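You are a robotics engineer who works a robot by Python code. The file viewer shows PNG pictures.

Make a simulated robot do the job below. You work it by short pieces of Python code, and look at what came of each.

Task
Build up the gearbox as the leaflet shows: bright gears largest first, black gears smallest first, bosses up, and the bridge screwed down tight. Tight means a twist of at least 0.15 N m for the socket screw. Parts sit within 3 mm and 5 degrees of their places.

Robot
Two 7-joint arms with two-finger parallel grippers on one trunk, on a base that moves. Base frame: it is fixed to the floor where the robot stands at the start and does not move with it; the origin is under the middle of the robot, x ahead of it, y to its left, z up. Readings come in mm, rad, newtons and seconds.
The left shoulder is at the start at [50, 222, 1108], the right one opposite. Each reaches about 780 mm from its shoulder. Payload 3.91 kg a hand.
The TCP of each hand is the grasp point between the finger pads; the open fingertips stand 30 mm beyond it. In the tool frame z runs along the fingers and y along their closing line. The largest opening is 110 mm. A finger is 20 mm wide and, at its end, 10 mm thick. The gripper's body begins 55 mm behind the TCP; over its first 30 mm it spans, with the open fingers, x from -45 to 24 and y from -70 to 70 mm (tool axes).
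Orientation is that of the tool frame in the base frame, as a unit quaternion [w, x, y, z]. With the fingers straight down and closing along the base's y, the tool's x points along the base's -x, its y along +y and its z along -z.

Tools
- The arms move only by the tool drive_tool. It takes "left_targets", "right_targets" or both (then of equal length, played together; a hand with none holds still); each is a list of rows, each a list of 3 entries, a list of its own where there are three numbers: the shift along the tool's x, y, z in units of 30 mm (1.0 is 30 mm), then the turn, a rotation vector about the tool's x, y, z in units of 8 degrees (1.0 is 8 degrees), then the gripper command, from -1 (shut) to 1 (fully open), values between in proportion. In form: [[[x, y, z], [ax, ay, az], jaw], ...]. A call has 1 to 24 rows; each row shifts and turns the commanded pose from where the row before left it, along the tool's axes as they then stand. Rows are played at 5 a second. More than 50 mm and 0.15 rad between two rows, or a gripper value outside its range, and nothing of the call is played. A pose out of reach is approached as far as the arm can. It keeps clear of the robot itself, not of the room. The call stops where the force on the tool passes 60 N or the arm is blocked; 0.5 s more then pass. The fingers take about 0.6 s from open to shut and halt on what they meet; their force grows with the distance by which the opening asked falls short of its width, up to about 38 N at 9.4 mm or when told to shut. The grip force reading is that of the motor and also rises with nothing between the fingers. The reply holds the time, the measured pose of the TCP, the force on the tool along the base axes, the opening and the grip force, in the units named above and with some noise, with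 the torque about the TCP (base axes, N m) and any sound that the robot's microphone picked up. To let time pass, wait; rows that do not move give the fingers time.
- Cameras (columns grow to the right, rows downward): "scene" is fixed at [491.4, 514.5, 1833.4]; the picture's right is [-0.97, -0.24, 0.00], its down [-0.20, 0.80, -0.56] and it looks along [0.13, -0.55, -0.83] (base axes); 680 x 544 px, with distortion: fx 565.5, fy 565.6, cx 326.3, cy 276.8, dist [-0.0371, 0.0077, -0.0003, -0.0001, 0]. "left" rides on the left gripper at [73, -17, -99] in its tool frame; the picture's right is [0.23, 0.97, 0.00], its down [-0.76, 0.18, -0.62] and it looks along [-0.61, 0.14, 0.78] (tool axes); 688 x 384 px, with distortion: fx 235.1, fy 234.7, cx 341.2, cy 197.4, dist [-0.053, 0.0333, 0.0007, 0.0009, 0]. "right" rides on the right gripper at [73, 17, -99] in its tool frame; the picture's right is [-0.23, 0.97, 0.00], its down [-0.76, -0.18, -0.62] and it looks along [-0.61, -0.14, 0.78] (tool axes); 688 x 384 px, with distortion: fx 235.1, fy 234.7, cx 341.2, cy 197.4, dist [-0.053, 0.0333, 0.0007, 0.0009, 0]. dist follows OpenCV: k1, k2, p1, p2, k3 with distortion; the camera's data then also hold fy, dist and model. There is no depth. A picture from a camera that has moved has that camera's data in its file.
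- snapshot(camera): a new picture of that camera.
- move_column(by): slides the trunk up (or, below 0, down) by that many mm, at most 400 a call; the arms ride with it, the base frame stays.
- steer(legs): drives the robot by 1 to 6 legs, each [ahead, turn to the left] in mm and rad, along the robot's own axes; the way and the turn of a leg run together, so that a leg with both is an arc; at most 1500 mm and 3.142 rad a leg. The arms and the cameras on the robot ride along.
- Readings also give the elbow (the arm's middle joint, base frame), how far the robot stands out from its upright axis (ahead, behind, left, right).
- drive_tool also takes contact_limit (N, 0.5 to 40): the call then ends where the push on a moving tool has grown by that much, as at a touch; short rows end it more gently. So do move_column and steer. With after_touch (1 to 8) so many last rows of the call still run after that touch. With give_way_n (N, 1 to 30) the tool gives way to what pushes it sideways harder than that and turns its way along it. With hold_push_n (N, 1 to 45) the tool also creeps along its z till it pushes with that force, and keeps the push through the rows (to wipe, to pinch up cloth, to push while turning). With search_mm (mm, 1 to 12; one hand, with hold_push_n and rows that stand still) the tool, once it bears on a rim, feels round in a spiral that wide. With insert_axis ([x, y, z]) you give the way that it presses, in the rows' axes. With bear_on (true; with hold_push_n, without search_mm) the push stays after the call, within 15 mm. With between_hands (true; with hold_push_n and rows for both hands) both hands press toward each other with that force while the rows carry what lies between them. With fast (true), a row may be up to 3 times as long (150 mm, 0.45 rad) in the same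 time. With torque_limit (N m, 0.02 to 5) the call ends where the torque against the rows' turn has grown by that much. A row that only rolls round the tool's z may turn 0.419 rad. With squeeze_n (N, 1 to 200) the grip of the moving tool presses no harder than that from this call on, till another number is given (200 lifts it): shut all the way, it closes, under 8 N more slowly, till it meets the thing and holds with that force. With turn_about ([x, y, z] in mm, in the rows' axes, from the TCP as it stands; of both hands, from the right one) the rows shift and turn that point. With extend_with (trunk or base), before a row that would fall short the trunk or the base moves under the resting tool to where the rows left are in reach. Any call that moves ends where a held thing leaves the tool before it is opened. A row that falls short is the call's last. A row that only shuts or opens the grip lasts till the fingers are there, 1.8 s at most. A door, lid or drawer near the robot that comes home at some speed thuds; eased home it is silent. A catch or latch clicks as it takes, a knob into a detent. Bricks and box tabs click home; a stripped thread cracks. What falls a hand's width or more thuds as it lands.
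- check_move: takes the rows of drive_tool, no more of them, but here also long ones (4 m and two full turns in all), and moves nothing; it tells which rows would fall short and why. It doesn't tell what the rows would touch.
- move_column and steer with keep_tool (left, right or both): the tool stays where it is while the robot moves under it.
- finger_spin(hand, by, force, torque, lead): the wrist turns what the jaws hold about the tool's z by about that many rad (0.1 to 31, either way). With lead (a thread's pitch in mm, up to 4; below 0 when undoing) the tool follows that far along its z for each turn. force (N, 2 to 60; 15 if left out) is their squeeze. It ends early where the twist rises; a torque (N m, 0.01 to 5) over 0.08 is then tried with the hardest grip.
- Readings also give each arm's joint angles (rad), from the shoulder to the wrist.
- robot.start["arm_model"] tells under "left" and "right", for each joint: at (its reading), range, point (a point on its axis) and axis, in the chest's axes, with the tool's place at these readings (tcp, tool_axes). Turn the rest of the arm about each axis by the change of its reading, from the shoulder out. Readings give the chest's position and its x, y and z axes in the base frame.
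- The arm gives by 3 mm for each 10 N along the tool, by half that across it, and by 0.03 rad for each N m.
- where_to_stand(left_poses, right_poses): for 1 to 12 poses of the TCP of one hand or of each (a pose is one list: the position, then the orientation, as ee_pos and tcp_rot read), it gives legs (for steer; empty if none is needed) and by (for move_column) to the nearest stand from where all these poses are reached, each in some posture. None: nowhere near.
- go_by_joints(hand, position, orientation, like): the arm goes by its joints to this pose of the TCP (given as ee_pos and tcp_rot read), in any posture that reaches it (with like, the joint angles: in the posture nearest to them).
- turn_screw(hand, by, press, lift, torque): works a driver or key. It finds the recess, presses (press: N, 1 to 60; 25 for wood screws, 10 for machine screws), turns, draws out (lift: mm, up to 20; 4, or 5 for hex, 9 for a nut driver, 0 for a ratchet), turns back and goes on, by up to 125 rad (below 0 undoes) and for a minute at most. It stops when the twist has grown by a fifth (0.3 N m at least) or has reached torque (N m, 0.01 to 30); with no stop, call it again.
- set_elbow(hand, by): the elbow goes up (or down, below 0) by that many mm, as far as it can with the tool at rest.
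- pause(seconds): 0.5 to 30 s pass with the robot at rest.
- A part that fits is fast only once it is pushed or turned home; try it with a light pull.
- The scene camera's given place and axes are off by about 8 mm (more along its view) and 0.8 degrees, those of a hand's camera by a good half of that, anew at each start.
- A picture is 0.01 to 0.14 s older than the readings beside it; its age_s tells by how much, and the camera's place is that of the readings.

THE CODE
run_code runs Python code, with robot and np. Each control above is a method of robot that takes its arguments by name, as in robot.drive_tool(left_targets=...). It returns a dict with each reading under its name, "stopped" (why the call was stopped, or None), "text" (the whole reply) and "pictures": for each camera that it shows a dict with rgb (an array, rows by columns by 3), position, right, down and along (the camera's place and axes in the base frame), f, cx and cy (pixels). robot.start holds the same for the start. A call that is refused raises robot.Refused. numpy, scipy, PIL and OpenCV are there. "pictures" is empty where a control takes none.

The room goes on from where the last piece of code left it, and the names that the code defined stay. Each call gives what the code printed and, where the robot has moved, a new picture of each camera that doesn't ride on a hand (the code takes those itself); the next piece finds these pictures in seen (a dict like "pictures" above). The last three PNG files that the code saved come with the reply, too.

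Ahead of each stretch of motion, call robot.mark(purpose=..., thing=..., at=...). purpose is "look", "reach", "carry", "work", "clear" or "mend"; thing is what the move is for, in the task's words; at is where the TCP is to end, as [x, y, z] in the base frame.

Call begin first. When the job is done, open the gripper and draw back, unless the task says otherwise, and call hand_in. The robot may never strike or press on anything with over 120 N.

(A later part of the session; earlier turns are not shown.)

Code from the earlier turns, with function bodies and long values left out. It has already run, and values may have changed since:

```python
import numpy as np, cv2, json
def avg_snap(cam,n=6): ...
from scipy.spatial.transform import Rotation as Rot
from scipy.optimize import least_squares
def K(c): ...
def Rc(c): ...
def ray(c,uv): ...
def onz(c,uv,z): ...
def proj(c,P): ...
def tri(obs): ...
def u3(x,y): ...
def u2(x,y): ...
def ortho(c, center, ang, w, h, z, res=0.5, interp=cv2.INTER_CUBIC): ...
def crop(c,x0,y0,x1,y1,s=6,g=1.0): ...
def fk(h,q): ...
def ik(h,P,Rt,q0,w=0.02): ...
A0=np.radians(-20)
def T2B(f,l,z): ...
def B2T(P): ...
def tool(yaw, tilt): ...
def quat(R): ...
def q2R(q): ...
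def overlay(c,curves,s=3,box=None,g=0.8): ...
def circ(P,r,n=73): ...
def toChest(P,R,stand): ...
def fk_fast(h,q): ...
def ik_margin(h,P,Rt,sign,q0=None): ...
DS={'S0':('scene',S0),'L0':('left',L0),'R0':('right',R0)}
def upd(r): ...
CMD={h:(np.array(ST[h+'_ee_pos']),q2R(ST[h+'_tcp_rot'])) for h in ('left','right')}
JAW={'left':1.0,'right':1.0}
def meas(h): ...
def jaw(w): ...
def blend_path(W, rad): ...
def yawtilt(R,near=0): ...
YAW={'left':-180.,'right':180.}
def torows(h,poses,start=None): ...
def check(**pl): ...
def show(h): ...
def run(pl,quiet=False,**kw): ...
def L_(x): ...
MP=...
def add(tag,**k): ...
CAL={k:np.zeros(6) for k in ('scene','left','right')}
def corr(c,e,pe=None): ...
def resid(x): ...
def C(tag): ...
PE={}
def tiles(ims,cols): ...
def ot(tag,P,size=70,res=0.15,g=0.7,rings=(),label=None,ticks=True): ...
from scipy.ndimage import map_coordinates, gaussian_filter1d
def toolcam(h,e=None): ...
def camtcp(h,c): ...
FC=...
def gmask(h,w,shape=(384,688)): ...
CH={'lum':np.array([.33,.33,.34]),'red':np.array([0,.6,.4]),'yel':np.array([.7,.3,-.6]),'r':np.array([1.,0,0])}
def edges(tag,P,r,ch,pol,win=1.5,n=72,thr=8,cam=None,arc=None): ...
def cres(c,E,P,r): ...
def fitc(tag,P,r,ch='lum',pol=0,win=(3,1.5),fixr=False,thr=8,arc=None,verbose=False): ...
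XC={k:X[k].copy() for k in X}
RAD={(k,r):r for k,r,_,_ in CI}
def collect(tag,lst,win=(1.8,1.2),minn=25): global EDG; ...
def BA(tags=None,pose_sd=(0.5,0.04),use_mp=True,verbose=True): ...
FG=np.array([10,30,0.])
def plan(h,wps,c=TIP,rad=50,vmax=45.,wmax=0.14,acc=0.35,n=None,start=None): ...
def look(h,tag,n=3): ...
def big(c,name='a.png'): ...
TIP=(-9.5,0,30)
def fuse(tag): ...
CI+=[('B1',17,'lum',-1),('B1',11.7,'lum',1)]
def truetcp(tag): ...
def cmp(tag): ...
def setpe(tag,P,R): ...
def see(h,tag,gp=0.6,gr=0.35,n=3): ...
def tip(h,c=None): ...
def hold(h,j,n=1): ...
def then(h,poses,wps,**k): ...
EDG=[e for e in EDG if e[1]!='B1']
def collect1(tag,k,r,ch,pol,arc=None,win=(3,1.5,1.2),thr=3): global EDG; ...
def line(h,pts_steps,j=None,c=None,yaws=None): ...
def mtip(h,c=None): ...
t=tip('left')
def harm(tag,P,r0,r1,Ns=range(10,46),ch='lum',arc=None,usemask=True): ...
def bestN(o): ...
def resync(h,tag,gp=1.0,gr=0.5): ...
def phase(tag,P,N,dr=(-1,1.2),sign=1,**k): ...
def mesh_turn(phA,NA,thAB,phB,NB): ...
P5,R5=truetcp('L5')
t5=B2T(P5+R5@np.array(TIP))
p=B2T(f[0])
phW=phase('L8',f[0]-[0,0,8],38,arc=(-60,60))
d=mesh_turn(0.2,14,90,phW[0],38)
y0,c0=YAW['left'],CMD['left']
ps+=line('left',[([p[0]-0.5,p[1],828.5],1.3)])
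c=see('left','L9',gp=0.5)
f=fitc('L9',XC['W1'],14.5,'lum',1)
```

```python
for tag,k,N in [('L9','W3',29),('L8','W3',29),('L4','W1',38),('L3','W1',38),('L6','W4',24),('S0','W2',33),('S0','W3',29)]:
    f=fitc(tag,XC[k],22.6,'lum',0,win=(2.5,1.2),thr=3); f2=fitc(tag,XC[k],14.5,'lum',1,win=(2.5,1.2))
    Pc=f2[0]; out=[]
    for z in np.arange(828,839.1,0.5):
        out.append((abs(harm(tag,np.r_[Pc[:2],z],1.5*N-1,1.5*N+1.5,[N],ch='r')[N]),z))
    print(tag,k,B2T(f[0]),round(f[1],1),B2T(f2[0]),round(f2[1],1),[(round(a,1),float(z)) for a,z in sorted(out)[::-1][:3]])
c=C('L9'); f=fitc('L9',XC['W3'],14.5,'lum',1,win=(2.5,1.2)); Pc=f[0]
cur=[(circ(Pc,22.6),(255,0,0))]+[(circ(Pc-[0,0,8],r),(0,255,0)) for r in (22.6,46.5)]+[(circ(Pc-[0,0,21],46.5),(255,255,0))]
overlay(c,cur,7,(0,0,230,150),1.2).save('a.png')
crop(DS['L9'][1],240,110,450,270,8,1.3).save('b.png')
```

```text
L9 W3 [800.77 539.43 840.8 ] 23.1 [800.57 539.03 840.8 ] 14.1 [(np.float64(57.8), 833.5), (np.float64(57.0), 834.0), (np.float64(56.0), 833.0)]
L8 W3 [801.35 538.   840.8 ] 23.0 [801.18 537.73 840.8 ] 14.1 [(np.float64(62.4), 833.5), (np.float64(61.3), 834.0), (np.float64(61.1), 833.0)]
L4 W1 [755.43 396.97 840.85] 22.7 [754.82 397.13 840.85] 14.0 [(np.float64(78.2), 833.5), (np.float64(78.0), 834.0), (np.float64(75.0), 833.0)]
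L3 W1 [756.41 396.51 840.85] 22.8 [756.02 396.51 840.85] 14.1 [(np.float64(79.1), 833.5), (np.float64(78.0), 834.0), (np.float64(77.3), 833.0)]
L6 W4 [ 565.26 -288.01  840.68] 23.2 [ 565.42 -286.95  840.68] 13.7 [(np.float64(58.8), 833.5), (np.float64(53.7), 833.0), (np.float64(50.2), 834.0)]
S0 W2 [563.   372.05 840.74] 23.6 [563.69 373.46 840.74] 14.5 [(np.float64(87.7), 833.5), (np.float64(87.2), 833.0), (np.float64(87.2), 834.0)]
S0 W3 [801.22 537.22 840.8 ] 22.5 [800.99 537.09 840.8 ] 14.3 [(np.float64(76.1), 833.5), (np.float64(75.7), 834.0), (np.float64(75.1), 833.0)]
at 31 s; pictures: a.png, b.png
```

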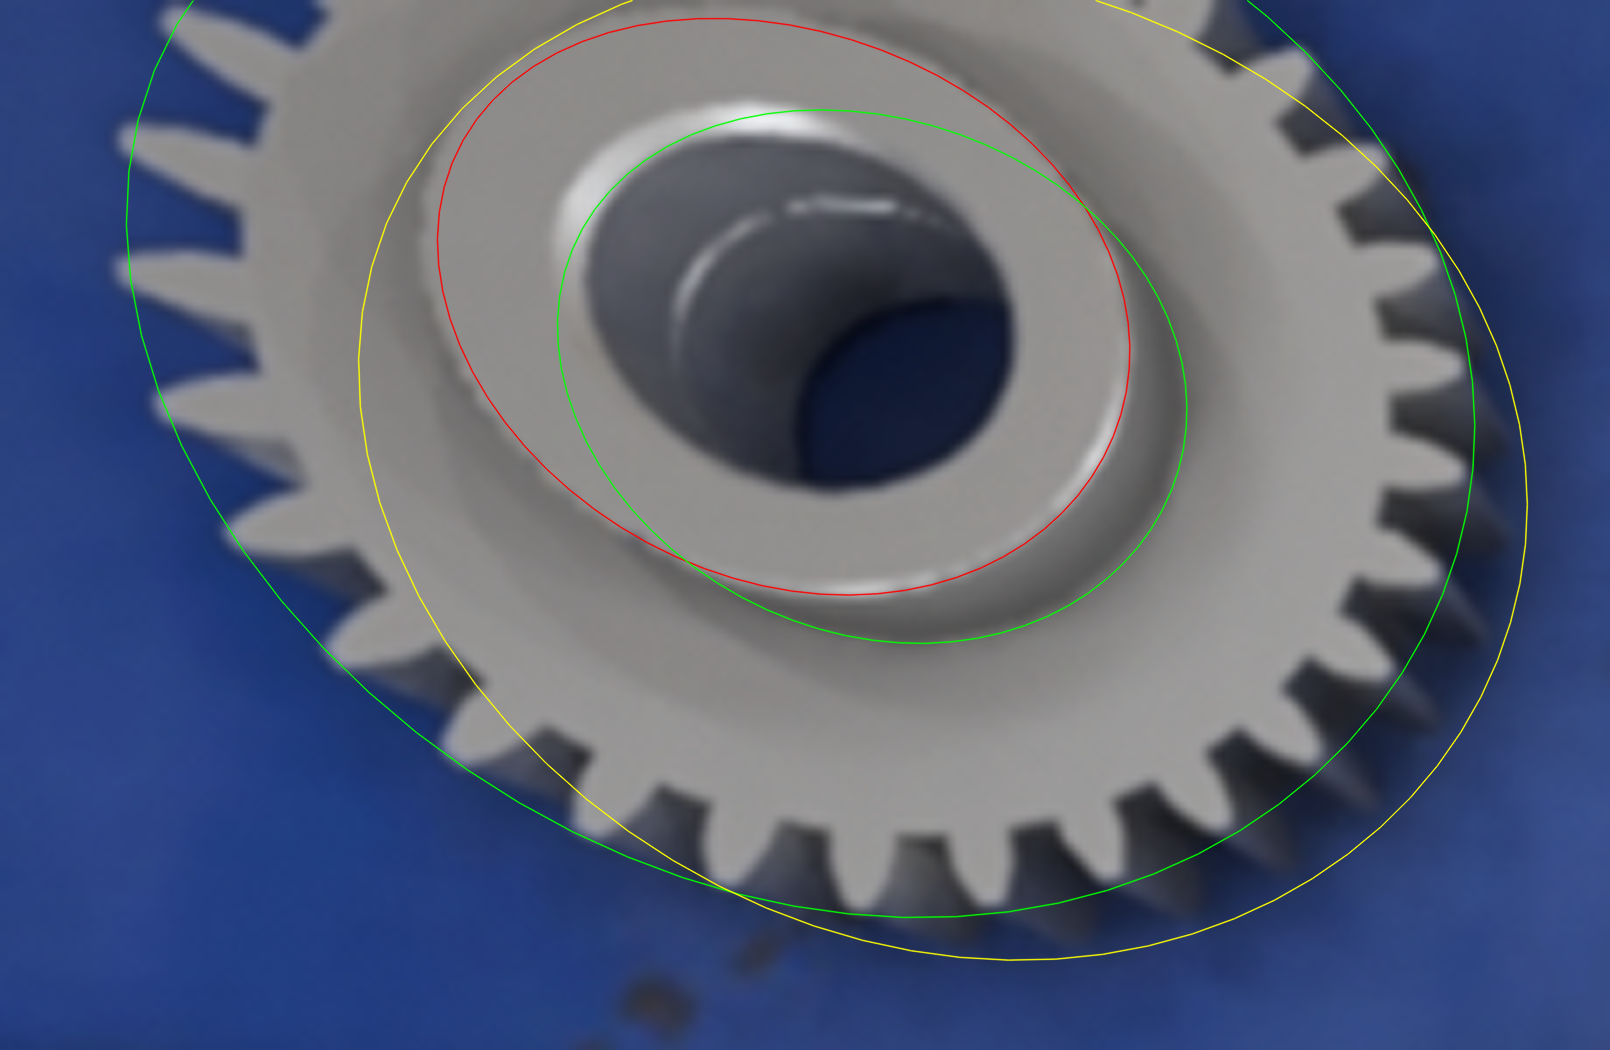

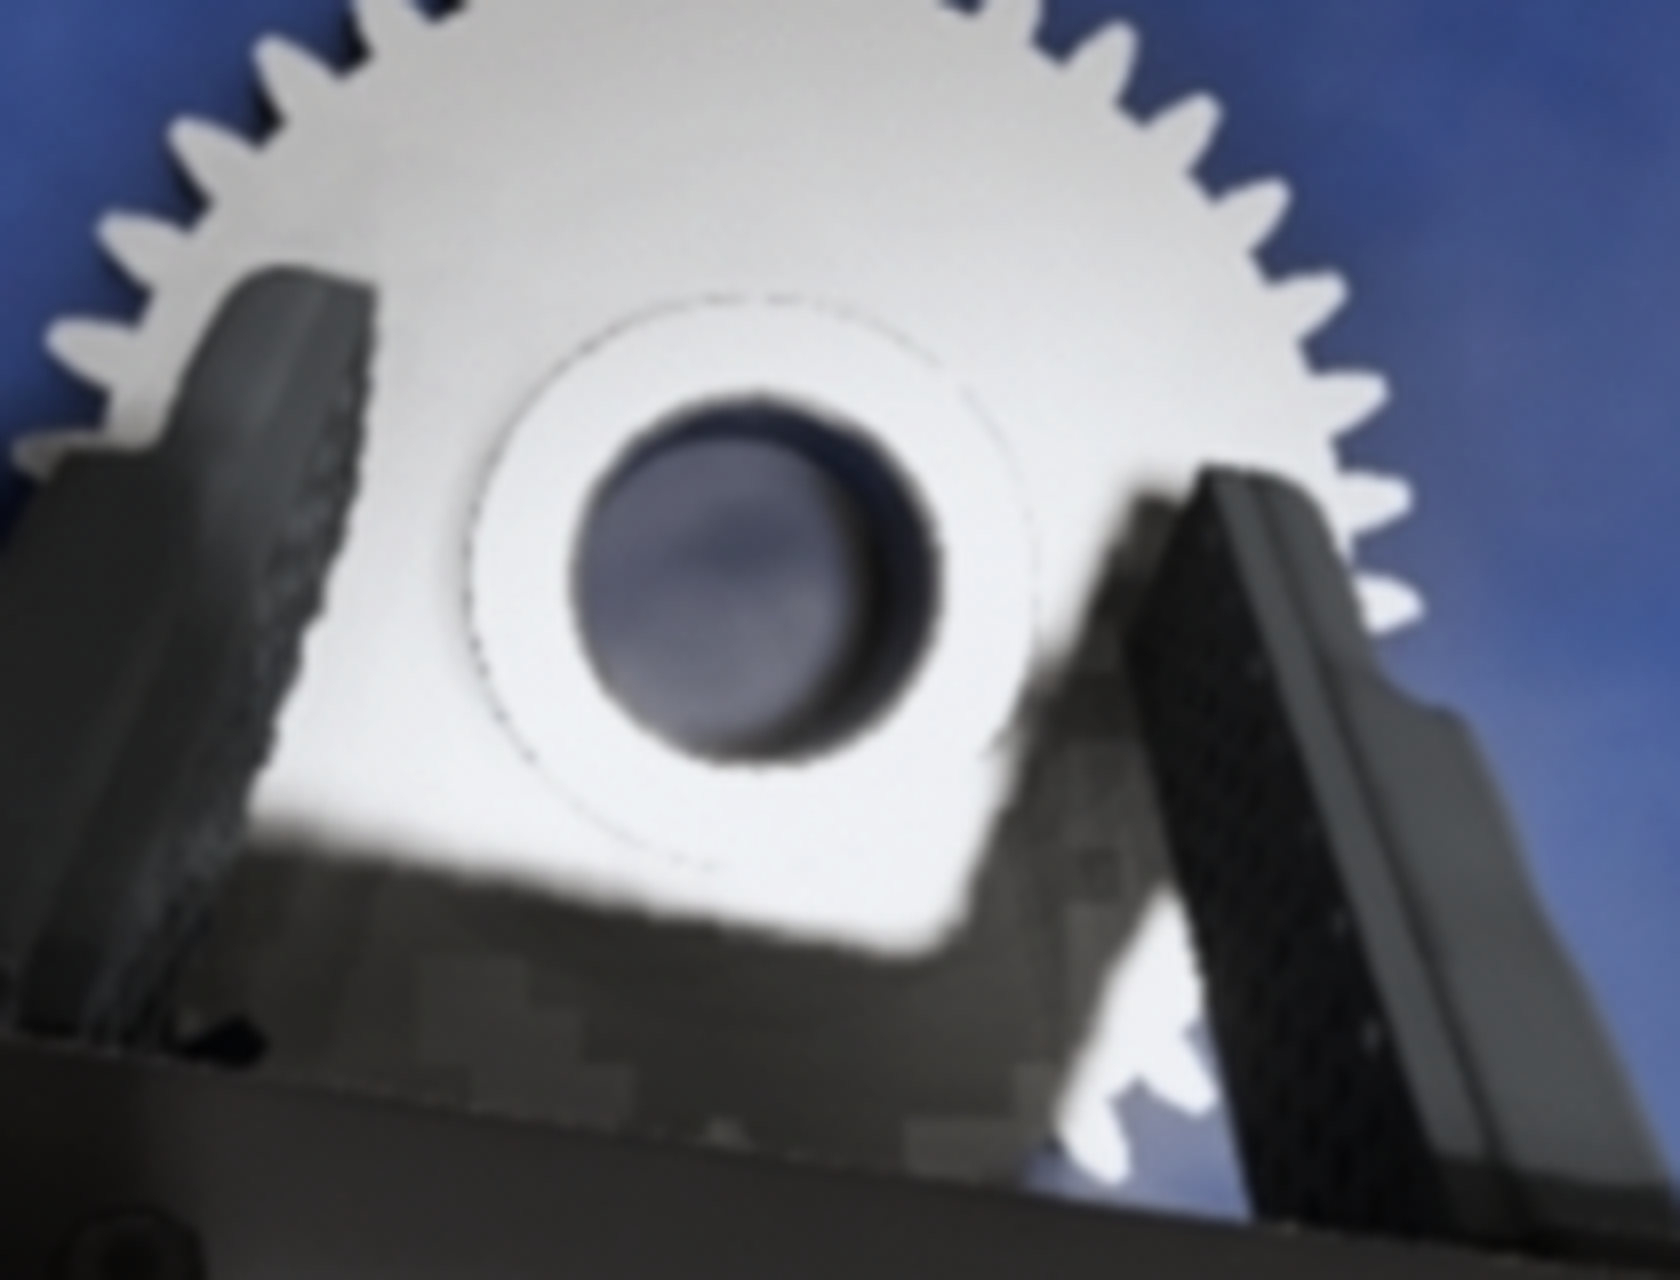

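```python
t=tip('left')
ps=line('left',[([t[0],t[1],834.7],1.4)]); ps+=[ps[-1]]*2
r=run({'left':ps}); print(r.get('left_mean force'),mtip('left'))
c=see('left','L10',gp=0.5); print(tip('left'))
f=fitc('L10',XC['W3'],14.5,'lum',1); f9=fitc('L9',XC['W3'],14.5,'lum',1); print(B2T(f[0]),B2T(f9[0]))
```

```text
left t 32.0 tcpT [743.55 397.91 866.3 ] yt [ 3.56 40.43] err [-0.07  0.12  2.53] [-0.08 -0.37  0.06] F [-1.53  1.57  4.5 ] w 63.4 g 0.0 q [ 1.63  0.99 -1.98  1.58 -2.16  0.72  1.01]
[-1.21, 1.0, 4.81] [755.75 398.63 837.3 ]
L10 cam-cmd [ 1.27 -0.69  2.79] [ 0.05 -0.25  0.08] read-cmd [-0.07  0.12  2.53]
[755.99 398.39 836.05]
[800.32 537.9  840.8 ] [800.57 539.03 840.8 ]
at 32 s; pictures: scene
```

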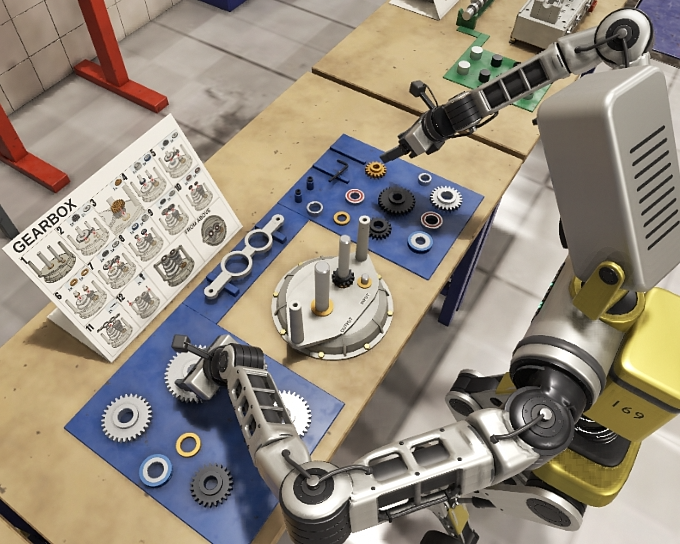

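```python
P,R=CMD['left']; t=tip('left')
CMD['left']=(P+[0,0,834.7-t[2]],R)
t=tip('left')
ps=line('left',[([t[0]-0.3,t[1],837.6],3)]); ps+=[ps[-1][:2]+(-1.,YAW['left'])]
r=run({'left':ps})
c=see('left','L11',gp=0.5); print(tip('left'))
def cc(tag,u,v,s=14,n=16,g=0.6):
    a=np.array(crop(DS[tag][1],u-n,v-n,u+n,v+n,s,g)).copy()
    for k in range(0,2*n,4):
        x=int((k+.5)*s); cv2.line(a,(x,0),(x,8),(255,0,0),1); cv2.line(a,(0,x),(8,x),(255,0,0),1)
    cv2.putText(a,'%s %d %d'%(tag,u-n,v-n),(14,26),0,0.55,(255,255,0),1,cv2.LINE_AA); return a
tiles([cc('L0',244,140),cc('L0',423,180),cc('L0',416,196),cc('L9',284,148),cc('L9',390,172),cc('L9',384,188),cc('R0',252,174),cc('R0',263,188),cc('R0',432,136),cc('R0',432,156),cc('L3',384,170),cc('L3',292,150)],4).save('a.png')
```

```text
left t 33.1 tcpT [743.52 397.68 866.4 ] yt [ 3.63 40.04] err [-0.1   0.04 -0.25] [0.07 0.14 0.12] F [ 0.57 -0.11  0.2 ] w 45.0 g 38.2 q [ 1.64  0.99 -1.98  1.58 -2.15  0.72  1.  ]
L11 cam-cmd [-0.52 -1.35 -0.3 ] [-0.11  0.26 -0.01] read-cmd [-0.1   0.04 -0.25]
[755.51 398.07 837.45]
at 33 s; pictures: scene, a.png
```

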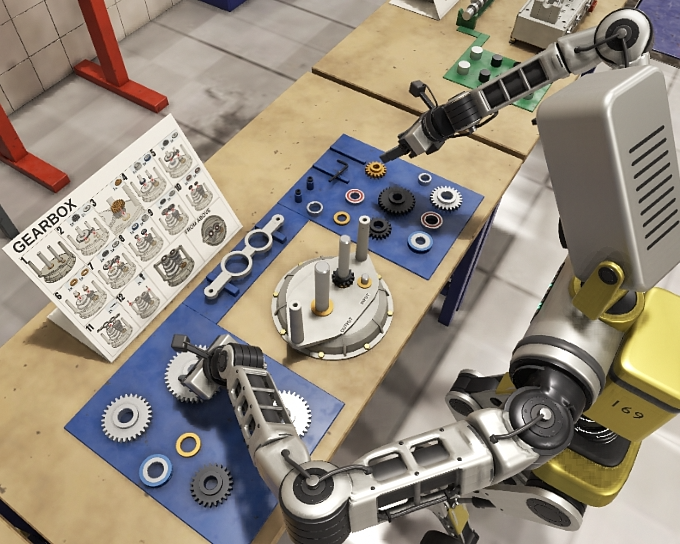

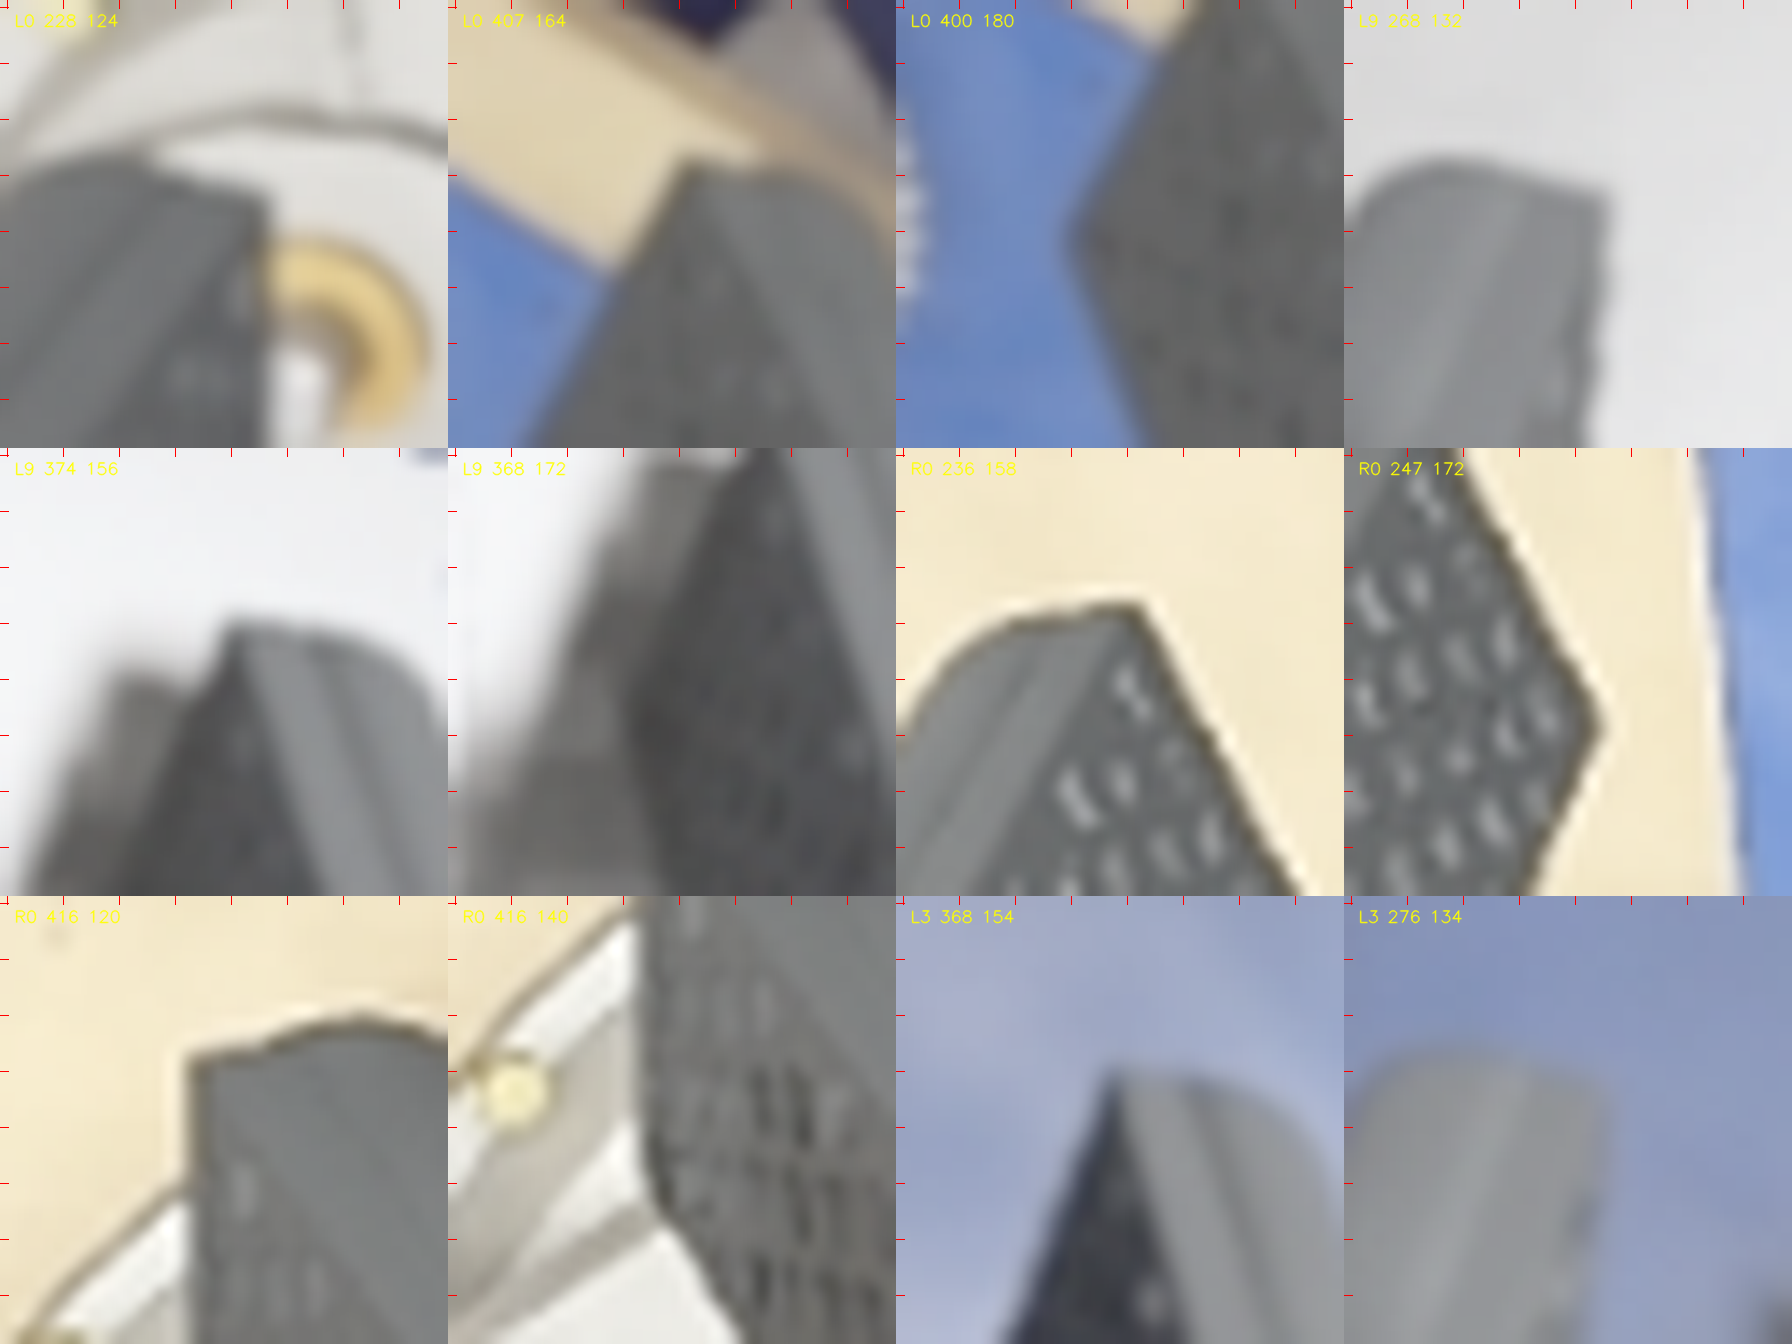

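```python
FC=FC[:6]+[('left',(10,-54.9,30),(247.1,137.25)),('left',(10,54.9,30),(423.1,174.6)),('left',(-10,54.9,30),(411.4,196.5)),('left',(10,-31.7,30),(286.75,145.1)),('left',(10,31.7,30),(389.7,167.5)),('left',(-10,31.7,30),(379.0,189.5)),
('right',(10,-55.15,30),(253.1,168.4)),('right',(-10,-55.15,30),(265.3,191.1)),('right',(10,55.15,30),(428.9,131.0)),('right',(-10,55.15,30),(429.3,159.8)),('left',(10,27.15,30),(382.5,165.5)),('left',(10,-27.15,30),(294.8,147.0))]
ZP={}
def BA(tags=None,pose_sd=(0.45,0.07),verbose=False,its=3):
    tags=tags or sorted({e[0] for e in EDG}|set(MP))
    ED=[e for e in EDG if e[0] in tags]
    nm=sorted({e[1] for e in ED}|{k for t in tags for k in MP.get(t,{})}); rk=sorted({(e[1],e[2]) for e in ED}); ht=[t for t in tags if DS[t][0]!='scene']
    x0=np.r_[np.concatenate(list(CAL.values())),FG,np.concatenate([PE.get(t,np.zeros(6)) for t in ht]),np.concatenate([XC[k] for k in nm]),[RAD[k] for k in rk]]
    i1=18+len(FG); i2=i1+6*len(ht); i3=i2+3*len(nm); blocks=[]
    def cidx(t):
        j=list(CAL).index(DS[t][0]); o=list(range(6*j,6*j+6))
        if t in ht: j=ht.index(t); o+=list(range(i1+6*j,i1+6*j+6))
        return o
    def cam(t,v): return corr(DS[t][1],v[:6],v[6:12] if t in ht else None)
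    for t,k,r,E,pol in ED:
        ci=cidx(t); j=nm.index(k); idx=ci+[i2+3*j,i2+3*j+1,i2+3*j+2,i3+rk.index((k,r))]
        def f(v,t=t,E=E,n=len(ci)):
            e=cres(cam(t,v),E,v[n:n+3],v[n+3]); return (e-0.75*e.mean())/(0.13*np.sqrt(len(E)/2))
        blocks.append((idx,f,1))
    for t in tags:
        for k,uv in MP.get(t,{}).items():
            ci=cidx(t); j=nm.index(k)
            blocks.append((ci+[i2+3*j,i2+3*j+1,i2+3*j+2],lambda v,t=t,uv=uv,n=len(ci):(proj(cam(t,v),v[n:n+3])-uv)/0.8,1))
    for h,p,uv in FC:
        j=list(CAL).index(h)
        blocks.append((list(range(6*j,6*j+6))+[18,19,20],lambda v,h=h,p=p,uv=uv:(proj(toolcam(h,v[:6]),[np.sign(p[0])*v[6],p[1]+np.sign(p[1])*v[8],v[7]])-uv)/0.5,1))
    for k,(z,sd) in ZP.items(): blocks.append(([i2+3*nm.index(k)+2],lambda v,z=z,sd=sd:(v-z)/sd,0))
    sig=np.r_[[10,10,15,1,1,1]+[5,5,5,.6,.6,.6]*2,1,3,1.,np.tile([pose_sd[0]]*3+[pose_sd[1]]*3,len(ht))]; mu=np.zeros(len(sig)); mu[18:21]=[10,28.5,0]
    x=x0.copy()
    for it in range(its):
        H=np.zeros((len(x),len(x))); g=np.zeros(len(x)); tot=0
        for idx,f,rob in blocks:
            v=x[idx]; e=f(v); J=np.array([(f(v+1e-3*np.eye(len(v))[a])-e)/1e-3 for a in range(len(v))]).T
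            w=1/(1+rob*(e@e)/6); H[np.ix_(idx,idx)]+=w*J.T@J; g[idx]+=w*J.T@e; tot+=6*np.log1p(e@e/6)
        H[np.arange(i2),np.arange(i2)]+=1/sig**2; g[:i2]+=(x[:i2]-mu)/sig**2; tot+=(((x[:i2]-mu)/sig)**2).sum()
        H[np.arange(i2,len(x)),np.arange(i2,len(x))]+=1/25.**2
        x-=np.linalg.solve(H,g)
    sd=np.sqrt(np.diag(np.linalg.inv(H)))
    for i,k in enumerate(CAL): CAL[k]=x[6*i:6*i+6]; print(k,CAL[k],sd[6*i:6*i+6])
    FG[:]=x[18:21]; print('finger',FG,sd[18:21],'cost',round(tot,1),len(blocks))
    for j,t in enumerate(ht): PE[t]=x[i1+6*j:i1+6*j+6]
    for j,k in enumerate(nm):
        XC[k]=x[i2+3*j:i2+3*j+3]
        if verbose: print(k,B2T(XC[k]),sd[i2+3*j:i2+3*j+3],[round(float(x[i3+a]),1) for a,q in enumerate(rk) if q[0]==k])
    for j,k in enumerate(rk): RAD[k]=x[i3+j]
for tg in ('L4','L8','L9'): collect(tg,[c for c in CI if c[0] in (('blueL','washL','W1') if tg=='L4' else ('W1','W3','brL','blueL'))],win=(3,1.5,1.2))
BA(); print(B2T(XC['W1']),B2T(XC['inL']))
ZP={'W1':(837.0+7.2,0.5)}
BA(verbose=True)
```

```text
scene [ 0.94 -1.6  -1.94  0.74  0.09 -0.51] [1.13 1.23 1.43 0.05 0.05 0.04]
left [ 1.91 -1.67 -2.59  0.48  0.45 -0.1 ] [0.14 0.53 1.23 0.04 0.04 0.05]
right [ 0.86  0.41 -1.82 -0.09  0.09  0.02] [0.19 0.61 1.19 0.07 0.05 0.06]
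finger [ 9.54 29.14  0.71] [0.12 0.77 0.25] cost 541.3 283
[754.7 397.  843.9] [797.31 285.5  822.54]
scene [ 1.11 -1.7  -2.23  0.74  0.09 -0.51] [1.06 1.13 1.01 0.05 0.05 0.04]
left [ 1.94 -1.57 -2.83  0.49  0.45 -0.1 ] [0.14 0.32 0.55 0.04 0.04 0.05]
right [ 0.85  0.51 -2.07 -0.09  0.09  0.01] [0.19 0.43 0.62 0.07 0.05 0.06]
finger [ 9.55 29.03  0.74] [0.11 0.55 0.17] cost 536.9 284
B2 [ 650.46 -116.64  841.98] [1.28 1.57 2.75] []
B3 [590.65 539.87 844.92] [1.27 1.17 2.09] []
B4 [ 660.06 -216.26  842.69] [0.76 0.8  1.58] []
W1 [754.57 397.03 844.17] [0.36 0.26 0.46] [14.3]
W2 [562.15 373.8  844.01] [0.4  0.33 0.59] [14.0]
W3 [799.53 537.62 844.1 ] [0.49 0.35 0.6 ] [14.1]
W4 [ 564.64 -287.43  843.72] [0.39 0.4  0.75] [14.2]
blueL [687.55 578.17 838.11] [0.45 0.37 0.57] [14.1, 22.2]
blueR [ 552.15 -133.45  838.24] [0.36 0.3  0.7 ] [11.1, 21.6]
brI [847.52  76.45 851.69] [0.87 0.87 0.8 ] []
brL [845.87 242.36 851.18] [0.37 0.29 0.52] [4.2]
brO [846.71 155.33 850.82] [0.85 0.74 0.77] []
brR [849.34   5.14 850.53] [0.41 0.3  0.59] [4.2]
idler [ 755.58 -275.78  841.69] [0.89 1.08 1.77] []
inL [797.19 285.54 822.8 ] [0.9  0.78 0.87] []
inR [801.63 -51.96 822.75] [0.88 0.98 0.93] []
matL_farL [888.71 616.79 821.98] [2.1  1.28 2.81] []
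matL_nearL [480.46 613.92 821.47] [ 6.72 18.25 15.83] []
matL_nearR [484.66 284.84 823.18] [0.94 0.98 1.84] []
matR_far [ 901.07 -352.13  822.42] [1.46 1.89 2.21] []
matR_nearL [489.67 -58.39 823.48] [0.7  0.73 1.87] []
matR_nearR [ 491.95 -354.95  826.94] [ 2.26  3.97 13.24] []
postL [623.88 239.34 991.13] [0.34 0.24 0.57] [3.9, 11.1]
postR [627.07   2.23 991.2 ] [0.3  0.22 0.57] [4.0, 10.9]
redL [ 560.94 -204.56  836.09] [0.36 0.32 0.7 ] [14.5, 17.6, 22.0]
redS [ 749.4  -167.84  835.92] [0.37 0.29 0.62] [11.1, 14.9, 19.0]
scr1 [ 860.58 -137.82  853.73] [1.75 0.97 2.18] []
scr2 [858.87 -87.83 854.55] [1.61 1.01 1.88] []
seatI [626.27  75.2  873.57] [0.39 0.29 0.71] [19.1]
seatO [625.07 153.26 873.8 ] [0.36 0.27 0.67] [22.4]
shaftI [ 626.15   75.23 1007.38] [0.32 0.32 0.74] [8.6]
shaftO [ 625.15  153.54 1006.78] [0.33 0.25 0.68] [11.5]
sleeveA [806.77 -81.64 837.83] [0.39 0.3  0.61] [19.1]
sleeveB [ 638.17 -315.57  837.64] [0.42 0.45 0.77] [15.9]
washL [673.03 510.89 831.93] [0.45 0.31 0.74] [14.1, 22.1]
washR [739.02 -94.68 831.41] [0.36 0.27 0.6 ] [11.1, 19.1]
at 33 s; pictures: none, as the robot has not moved
```

```python
t=tip('left'); sO=B2T(XC['shaftO'])
robot.mark(purpose='carry',thing='largest bright gear',at=L_(T2B(sO[0]-12,sO[1],918)))
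ps=plan('left',[[t[0],t[1],t[2]+30,3.6,40,-1]],TIP,vmax=14); ps+=[ps[-1]]*2
r=run({'left':ps}); print(r.get('left_mean force'))
c=see('left','L12',gp=0.8); t=tip('left'); print(t)
for tg,z in (('L11',844.1),('L12',t[2]+6.7)):
    tt=B2T(truetcp(tg)[0]+truetcp(tg)[1]@np.array(TIP))
    f=fitc(tg,T2B(tt[0],tt[1],z),14.5,'lum',1); print(B2T(f[0])-tt,f[1:])
d=np.abs(DS['L11'][1]['rgbf']-DS['L12'][1]['rgbf']).mean(2)
tiles([crop(DS['L11'][1],220,80,450,280,4),crop(DS['L12'][1],220,80,450,280,4)],2).save('a.png')
```

```text
left t 34.6 tcpT [744.86 397.53 895.8 ] yt [ 3.56 39.56] err [ 1.33  0.21 -0.74] [ 0.14  0.45 -0.04] F [ 0.2  -0.25 -9.9 ] w 45.0 g 38.3 q [ 1.69  1.02 -1.95  1.61 -2.08  0.79  0.93]
[0.2, -0.32, -8.88]
L12 cam-cmd [ 0.42 -0.1  -0.28] [ 0.12  0.3  -0.13] read-cmd [ 1.33  0.21 -0.74]
[756.14 398.13 867.01]
[-1.49  0.01  6.65] (np.float64(14.80874748934124), 72, np.float64(0.15136442090451163))
[-1.31 -0.13  6.7 ] (np.float64(14.964704329965148), 72, np.float64(0.11941736955239544))
at 35 s; pictures: scene, a.png
```

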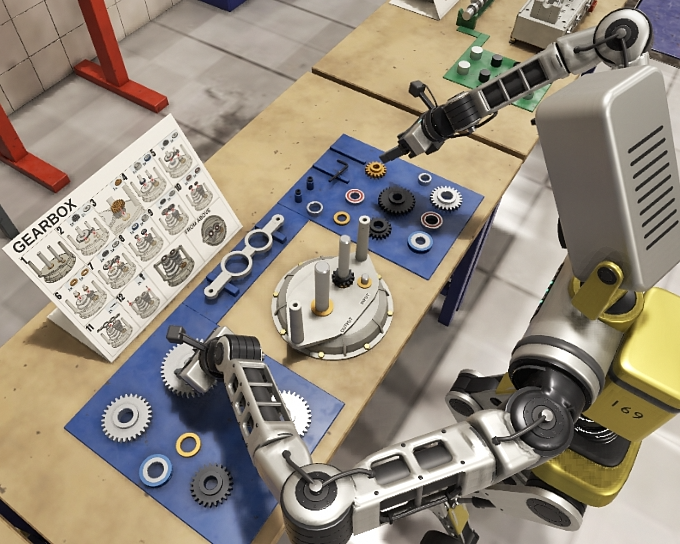

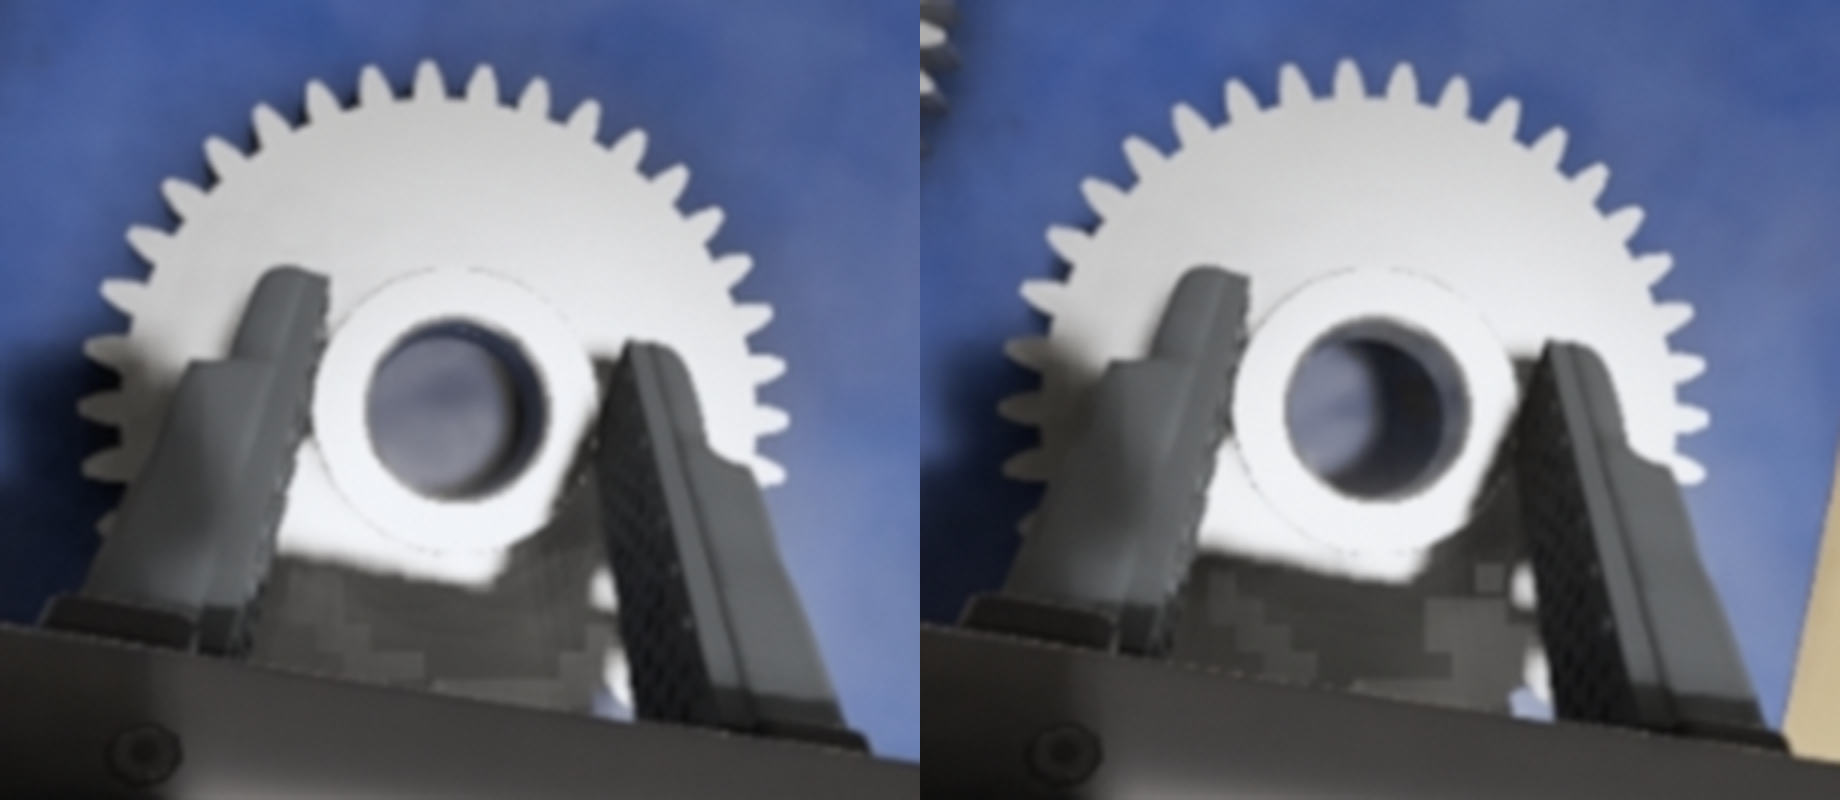

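```python
t=tip('left'); x,y=sO[0]+1.4,sO[1]
ps=plan('left',[[t[0]-20,t[1]-15,1045,2,40,-1],[x,y,1050,0,40,-1],[x,y,1030,0,40,-1]],TIP,rad=[70,18],vmax=38,acc=0.25)
print(len(ps),[L_(B2T(p[0]+p[1]@np.array(TIP))) for p in ps])
r=run({'left':ps})
c=see('left','L13',gp=0.8); big(c)
t=tip('left'); print(t)
G=T2B(t[0]-1.4,t[1],t[2]+6.7)
tiles([ot('L13',G,50,0.1,g=1),ot('L13',XC['shaftO'],50,.1,g=1.),ot('L13',G-[0,0,7.2],140,.28,g=1.)],3).save('b.png')
```

```text
15 [[755.5, 397.7, 872.8], [753.6, 396.2, 890.0], [750.3, 393.8, 918.7], [746.4, 390.8, 954.0], [742.1, 387.2, 989.2], [733.7, 374.5, 1021.2], [720.1, 348.8, 1041.1], [704.7, 317.2, 1046.4], [689.3, 285.0, 1047.1], [673.9, 252.8, 1047.8], [658.5, 220.5, 1048.5], [643.1, 188.3, 1049.2], [630.7, 162.2, 1048.7], [626.6, 153.6, 1035.8], [626.5, 153.5, 1030.0]]
left t 38.3 tcpT [ 613.65  152.79 1058.6 ] yt [ 0.29 39.88] err [-0.89 -0.74 -0.49] [0.04 0.12 0.29] F [-0.58 -0.74 -9.  ] w 44.9 g 37.1 q [ 2.08  0.61 -1.77  2.09 -1.86  1.4   1.53]
L13 cam-cmd [ 1.21 -1.72 -0.17] [0.01 0.1  0.34] read-cmd [-0.89 -0.74 -0.49]
[ 626.65  152.58 1029.73]
at 38 s; pictures: scene, a.png, b.png
```

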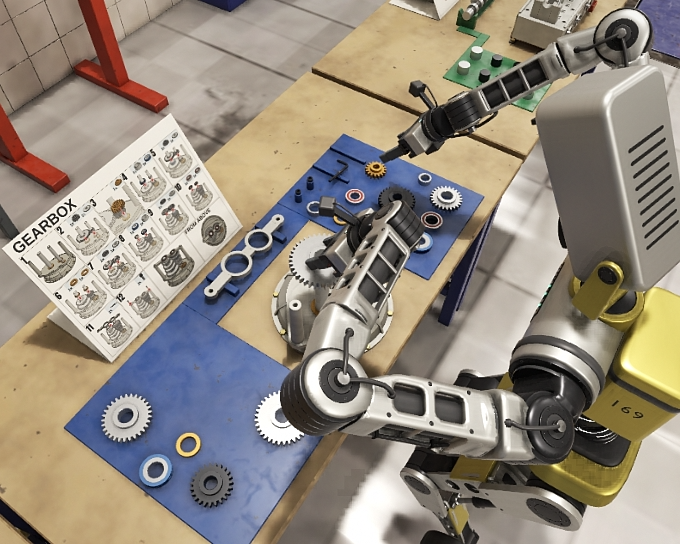

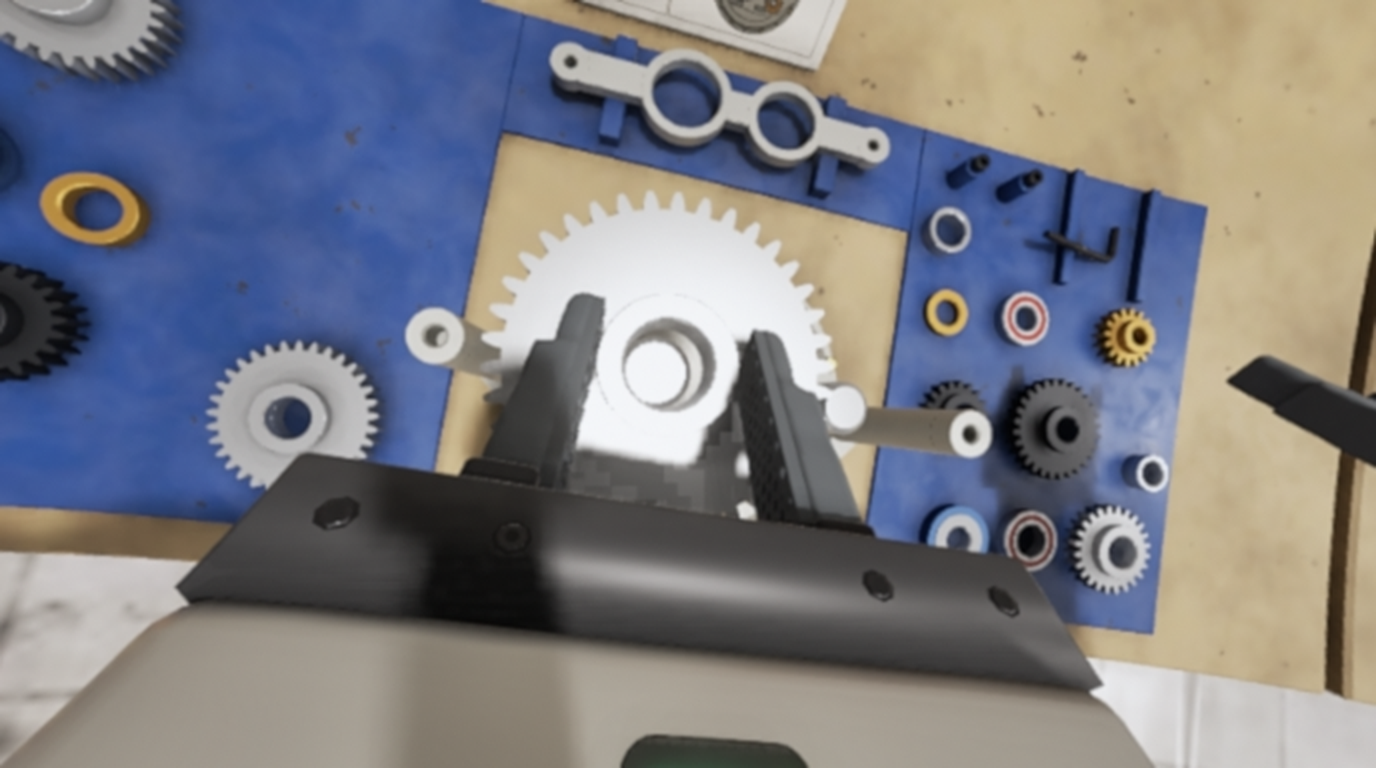

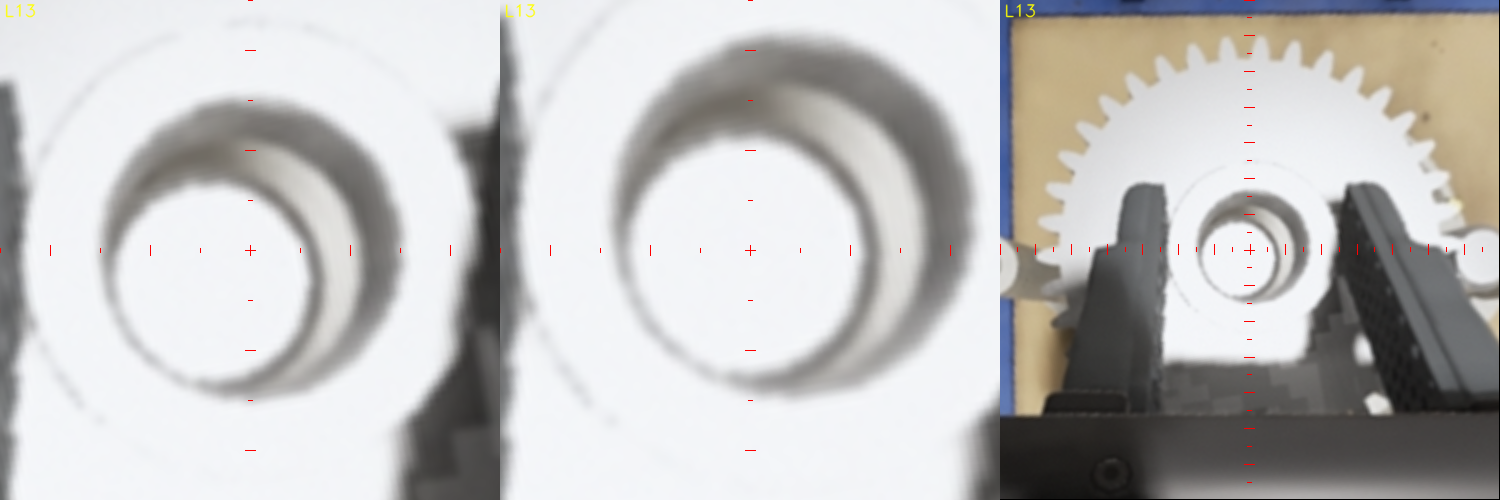

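```python
LM=[('postL',11,'r',-1,None),('postR',11,'r',-1,None),('postL',3.5,'lum',1,None),('postR',3.5,'lum',1,None),('shaftO',12,'lum',-1,None),('shaftI',9,'lum',-1,None),
    ('brL',3.8,'lum',1,None),('brR',3.8,'lum',1,None),('redS',19.4,'red',1,None),('redS',15,'red',-1,None),('redL',22,'red',1,None),('redL',17.5,'red',-1,None),('washR',19.7,'yel',-1,None),('washL',22.3,'yel',-1,None),('sleeveA',19.3,'r',-1,None),('W2',14,'r',1,None),('W3',14,'r',1,None),('W4',14,'r',1,None),('blueL',22,'r',-1,None),('blueR',21,'r',-1,None)]
GONE={'W1','B1'}
def pnp(tag,only=None,win=(3.5,1.5,1.2),skip=(),sd=(0.5,0.07),verbose=True):
    h,c0=DS[tag]; obs=[]
    for k,r,ch,pol,arc in LM:
        if k in GONE or k in skip or (only and k not in only) or (k,r) not in RAD: continue
        rr=RAD[(k,r)]; uv=proj(C(tag),XC[k])
        if not(5<uv[0]<683 and 5<uv[1]<379) or (XC[k]-c0['position'])@c0['along']<20: continue
        f=fitc(tag,XC[k],rr,ch,pol,win=win,arc=arc,thr=5)
        if not f or f[2]<30 or f[3]>0.17 or abs(f[1]-rr)>0.6 or np.linalg.norm(f[0]-XC[k])>4: continue
        E=edges(tag,f[0],f[1],ch,pol,1.0,thr=5,arc=arc); e=cres(C(tag),E,f[0],f[1]); E=E[np.abs(e)<0.35]
        if len(E)>20: obs.append((k,rr,E))
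    p0=PE.get(tag,np.zeros(6)).copy()
    def f(x):
        c=corr(c0,CAL[h],x); o=[(x-0.5*p0)/np.r_[[sd[0]]*3,[sd[1]]*3]]
        for k,rr,E in obs:
            e=cres(c,E,XC[k],rr); o.append((e-0.75*e.mean())/((0.13 if k[:4] in('post','shaf') else 0.25)*np.sqrt(len(E)/2)))
        return np.concatenate(o)
    s=least_squares(f,p0); PE[tag]=s.x
    if verbose:
        c=C(tag); rs=[]
        for k,rr,E in obs:
            q=least_squares(lambda x:cres(c,E,np.r_[x[:2],XC[k][2]],x[2]),np.r_[XC[k][:2],rr]); rs.append('%s%s'%(k,np.round(B2T(np.r_[q.x[:2]-XC[k][:2],0])[:2],1)))
        print('pnp',B2T(s.x[:3]-p0[:3]),s.x[3:]-p0[3:],' '.join(rs))
    CMD[h]=truetcp(tag)
pnp('L13'); t=tip('left'); print(t)
f=fitc('L13',T2B(t[0]-1.4,t[1],t[2]+6.9),14.8,'lum',1); g=B2T(f[0]); print(g,f[1:],'shaft',B2T(XC['shaftO']))
fs=fitc('L13',XC['shaftO'],11.5,'lum',-1); print(B2T(fs[0]),fs[1:])
ph=phase('L13',f[0]-[0,0,7.3],38,arc=(-70,70),ch='lum'); print(ph,mesh_turn(0.2,14,90,ph[0],38),yawtilt(CMD['left'][1]))
```

```text
pnp [ 0.65 -0.85 -0.31] [-0.01  0.05  0.26] postL[-0.   0.2] postR[ 0.1 -0.1] postR[-0.1  0.5] shaftO[ 0.1 -0.3] brL[0.1 0. ] brR[ 0.1 -0. ] redS[ 0.1 -0.3] redS[ 0.  -0.2] redL[-0.4 -0.2] redL[-0.3 -0.3] washR[ 0.2 -0.1] washL[0.1 0.1] sleeveA[-0.1 -0.1] W2[ 0.2 -0.1] W4[ 0.  -0.5] blueR[-0.3 -0.2]
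[ 627.26  151.76 1029.41]
[ 625.86  151.79 1036.31] (np.float64(15.03794589381978), 72, np.float64(0.11134429100582943)) shaft [ 625.15  153.54 1006.78]
[ 625.24  153.16 1006.78] (np.float64(11.695713024705181), 72, np.float64(0.1658314371303704))
(np.float64(-2.7630077104615083), np.float64(28.445303200240343)) -2.047518605327911 (np.float64(0.3709052026102597), np.float64(39.91453047031246))
at 38 s; pictures: none, as the robot has not moved
```

```python
CH['b']=np.array([0,0,1.])
for tg in ('L8','L9','L11','L12','L13'):
    P,R=truetcp(tg); tt=B2T(P+R@np.array(TIP)); z=844.1 if tg in('L8','L9','L11') else tt[2]+6.9
    f=fitc(tg,T2B(tt[0]-1,tt[1],z),14.8,'lum',1); ch='b' if tg=='L13' else 'r'
    print(tg,round(yawtilt(R)[0],2),[np.round(phase(tg,f[0]-[0,0,7.3],38,arc=a,ch=ch),2).tolist() for a in ((-60,60),(-60,0),(0,60))])
```

```text
L8 0.12 [[-1.14, 78.03], [-1.1, 76.22], [-1.17, 78.99]]
L9 3.53 [[-1.15, 76.63], [-1.13, 76.11], [-1.15, 76.31]]
L11 3.54 [[-0.95, 76.1], [-0.89, 75.34], [-0.99, 76.4]]
L12 3.57 [[-0.63, 71.31], [-0.65, 72.45], [-0.61, 69.99]]
L13 0.37 [[-2.75, 44.26], [-2.71, 48.8], [-2.8, 38.44]]
at 38 s; pictures: none, as the robot has not moved
```

```python
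def line(h,pts_steps,j=None,c=None,R=None,start=None):
    c=np.array(TIP if c is None else c,float); P,R0_=start or CMD[h]; cur=B2T(P+R0_@c); out=[]; j=JAW[h] if j is None else j
    R=R0_ if R is None else R; yw=yawtilt(R,YAW[h])[0]
    for p,st in pts_steps:
        p=np.array(p,float); n=max(1,int(np.ceil(np.linalg.norm(p-cur)/st-1e-6)))
        for k in range(1,n+1): out.append((T2B(*(cur+(p-cur)*k/n))-R@c,R,j,yw))
        cur=p
    return out
x,y=t[0]-0.65,t[1]+1.55
ps=line('left',[([x,y,t[2]-2],4),([x,y,1013],3.7),([x,y,906],16),([x,y,885.5],1.75)],R=tool(-1.65,40)); print(len(ps))
r=run({'left':ps},contact_limit=8)
print(mtip('left'),r['left_torque'])
c=see('left','L14',gp=0.5); big(c)
```

```text
24
left t 46.1 tcpT [613.98 153.34 917.9 ] yt [-1.47 40.22] err [-0.62 -0.32  3.31] [ 0.   -0.22  0.18] F [-2.32  0.54 -5.4 ] w 44.3 g 35.6 q [ 1.78  0.59 -1.97  2.15 -2.31  1.28  1.74]
[626.1  153.04 888.86] [-0.17, 0.14, -0.06]
L14 cam-cmd [-0.31  0.87  2.65] [ 0.01 -0.08  0.11] read-cmd [-0.62 -0.32  3.31]
at 46 s; pictures: scene, a.png
```

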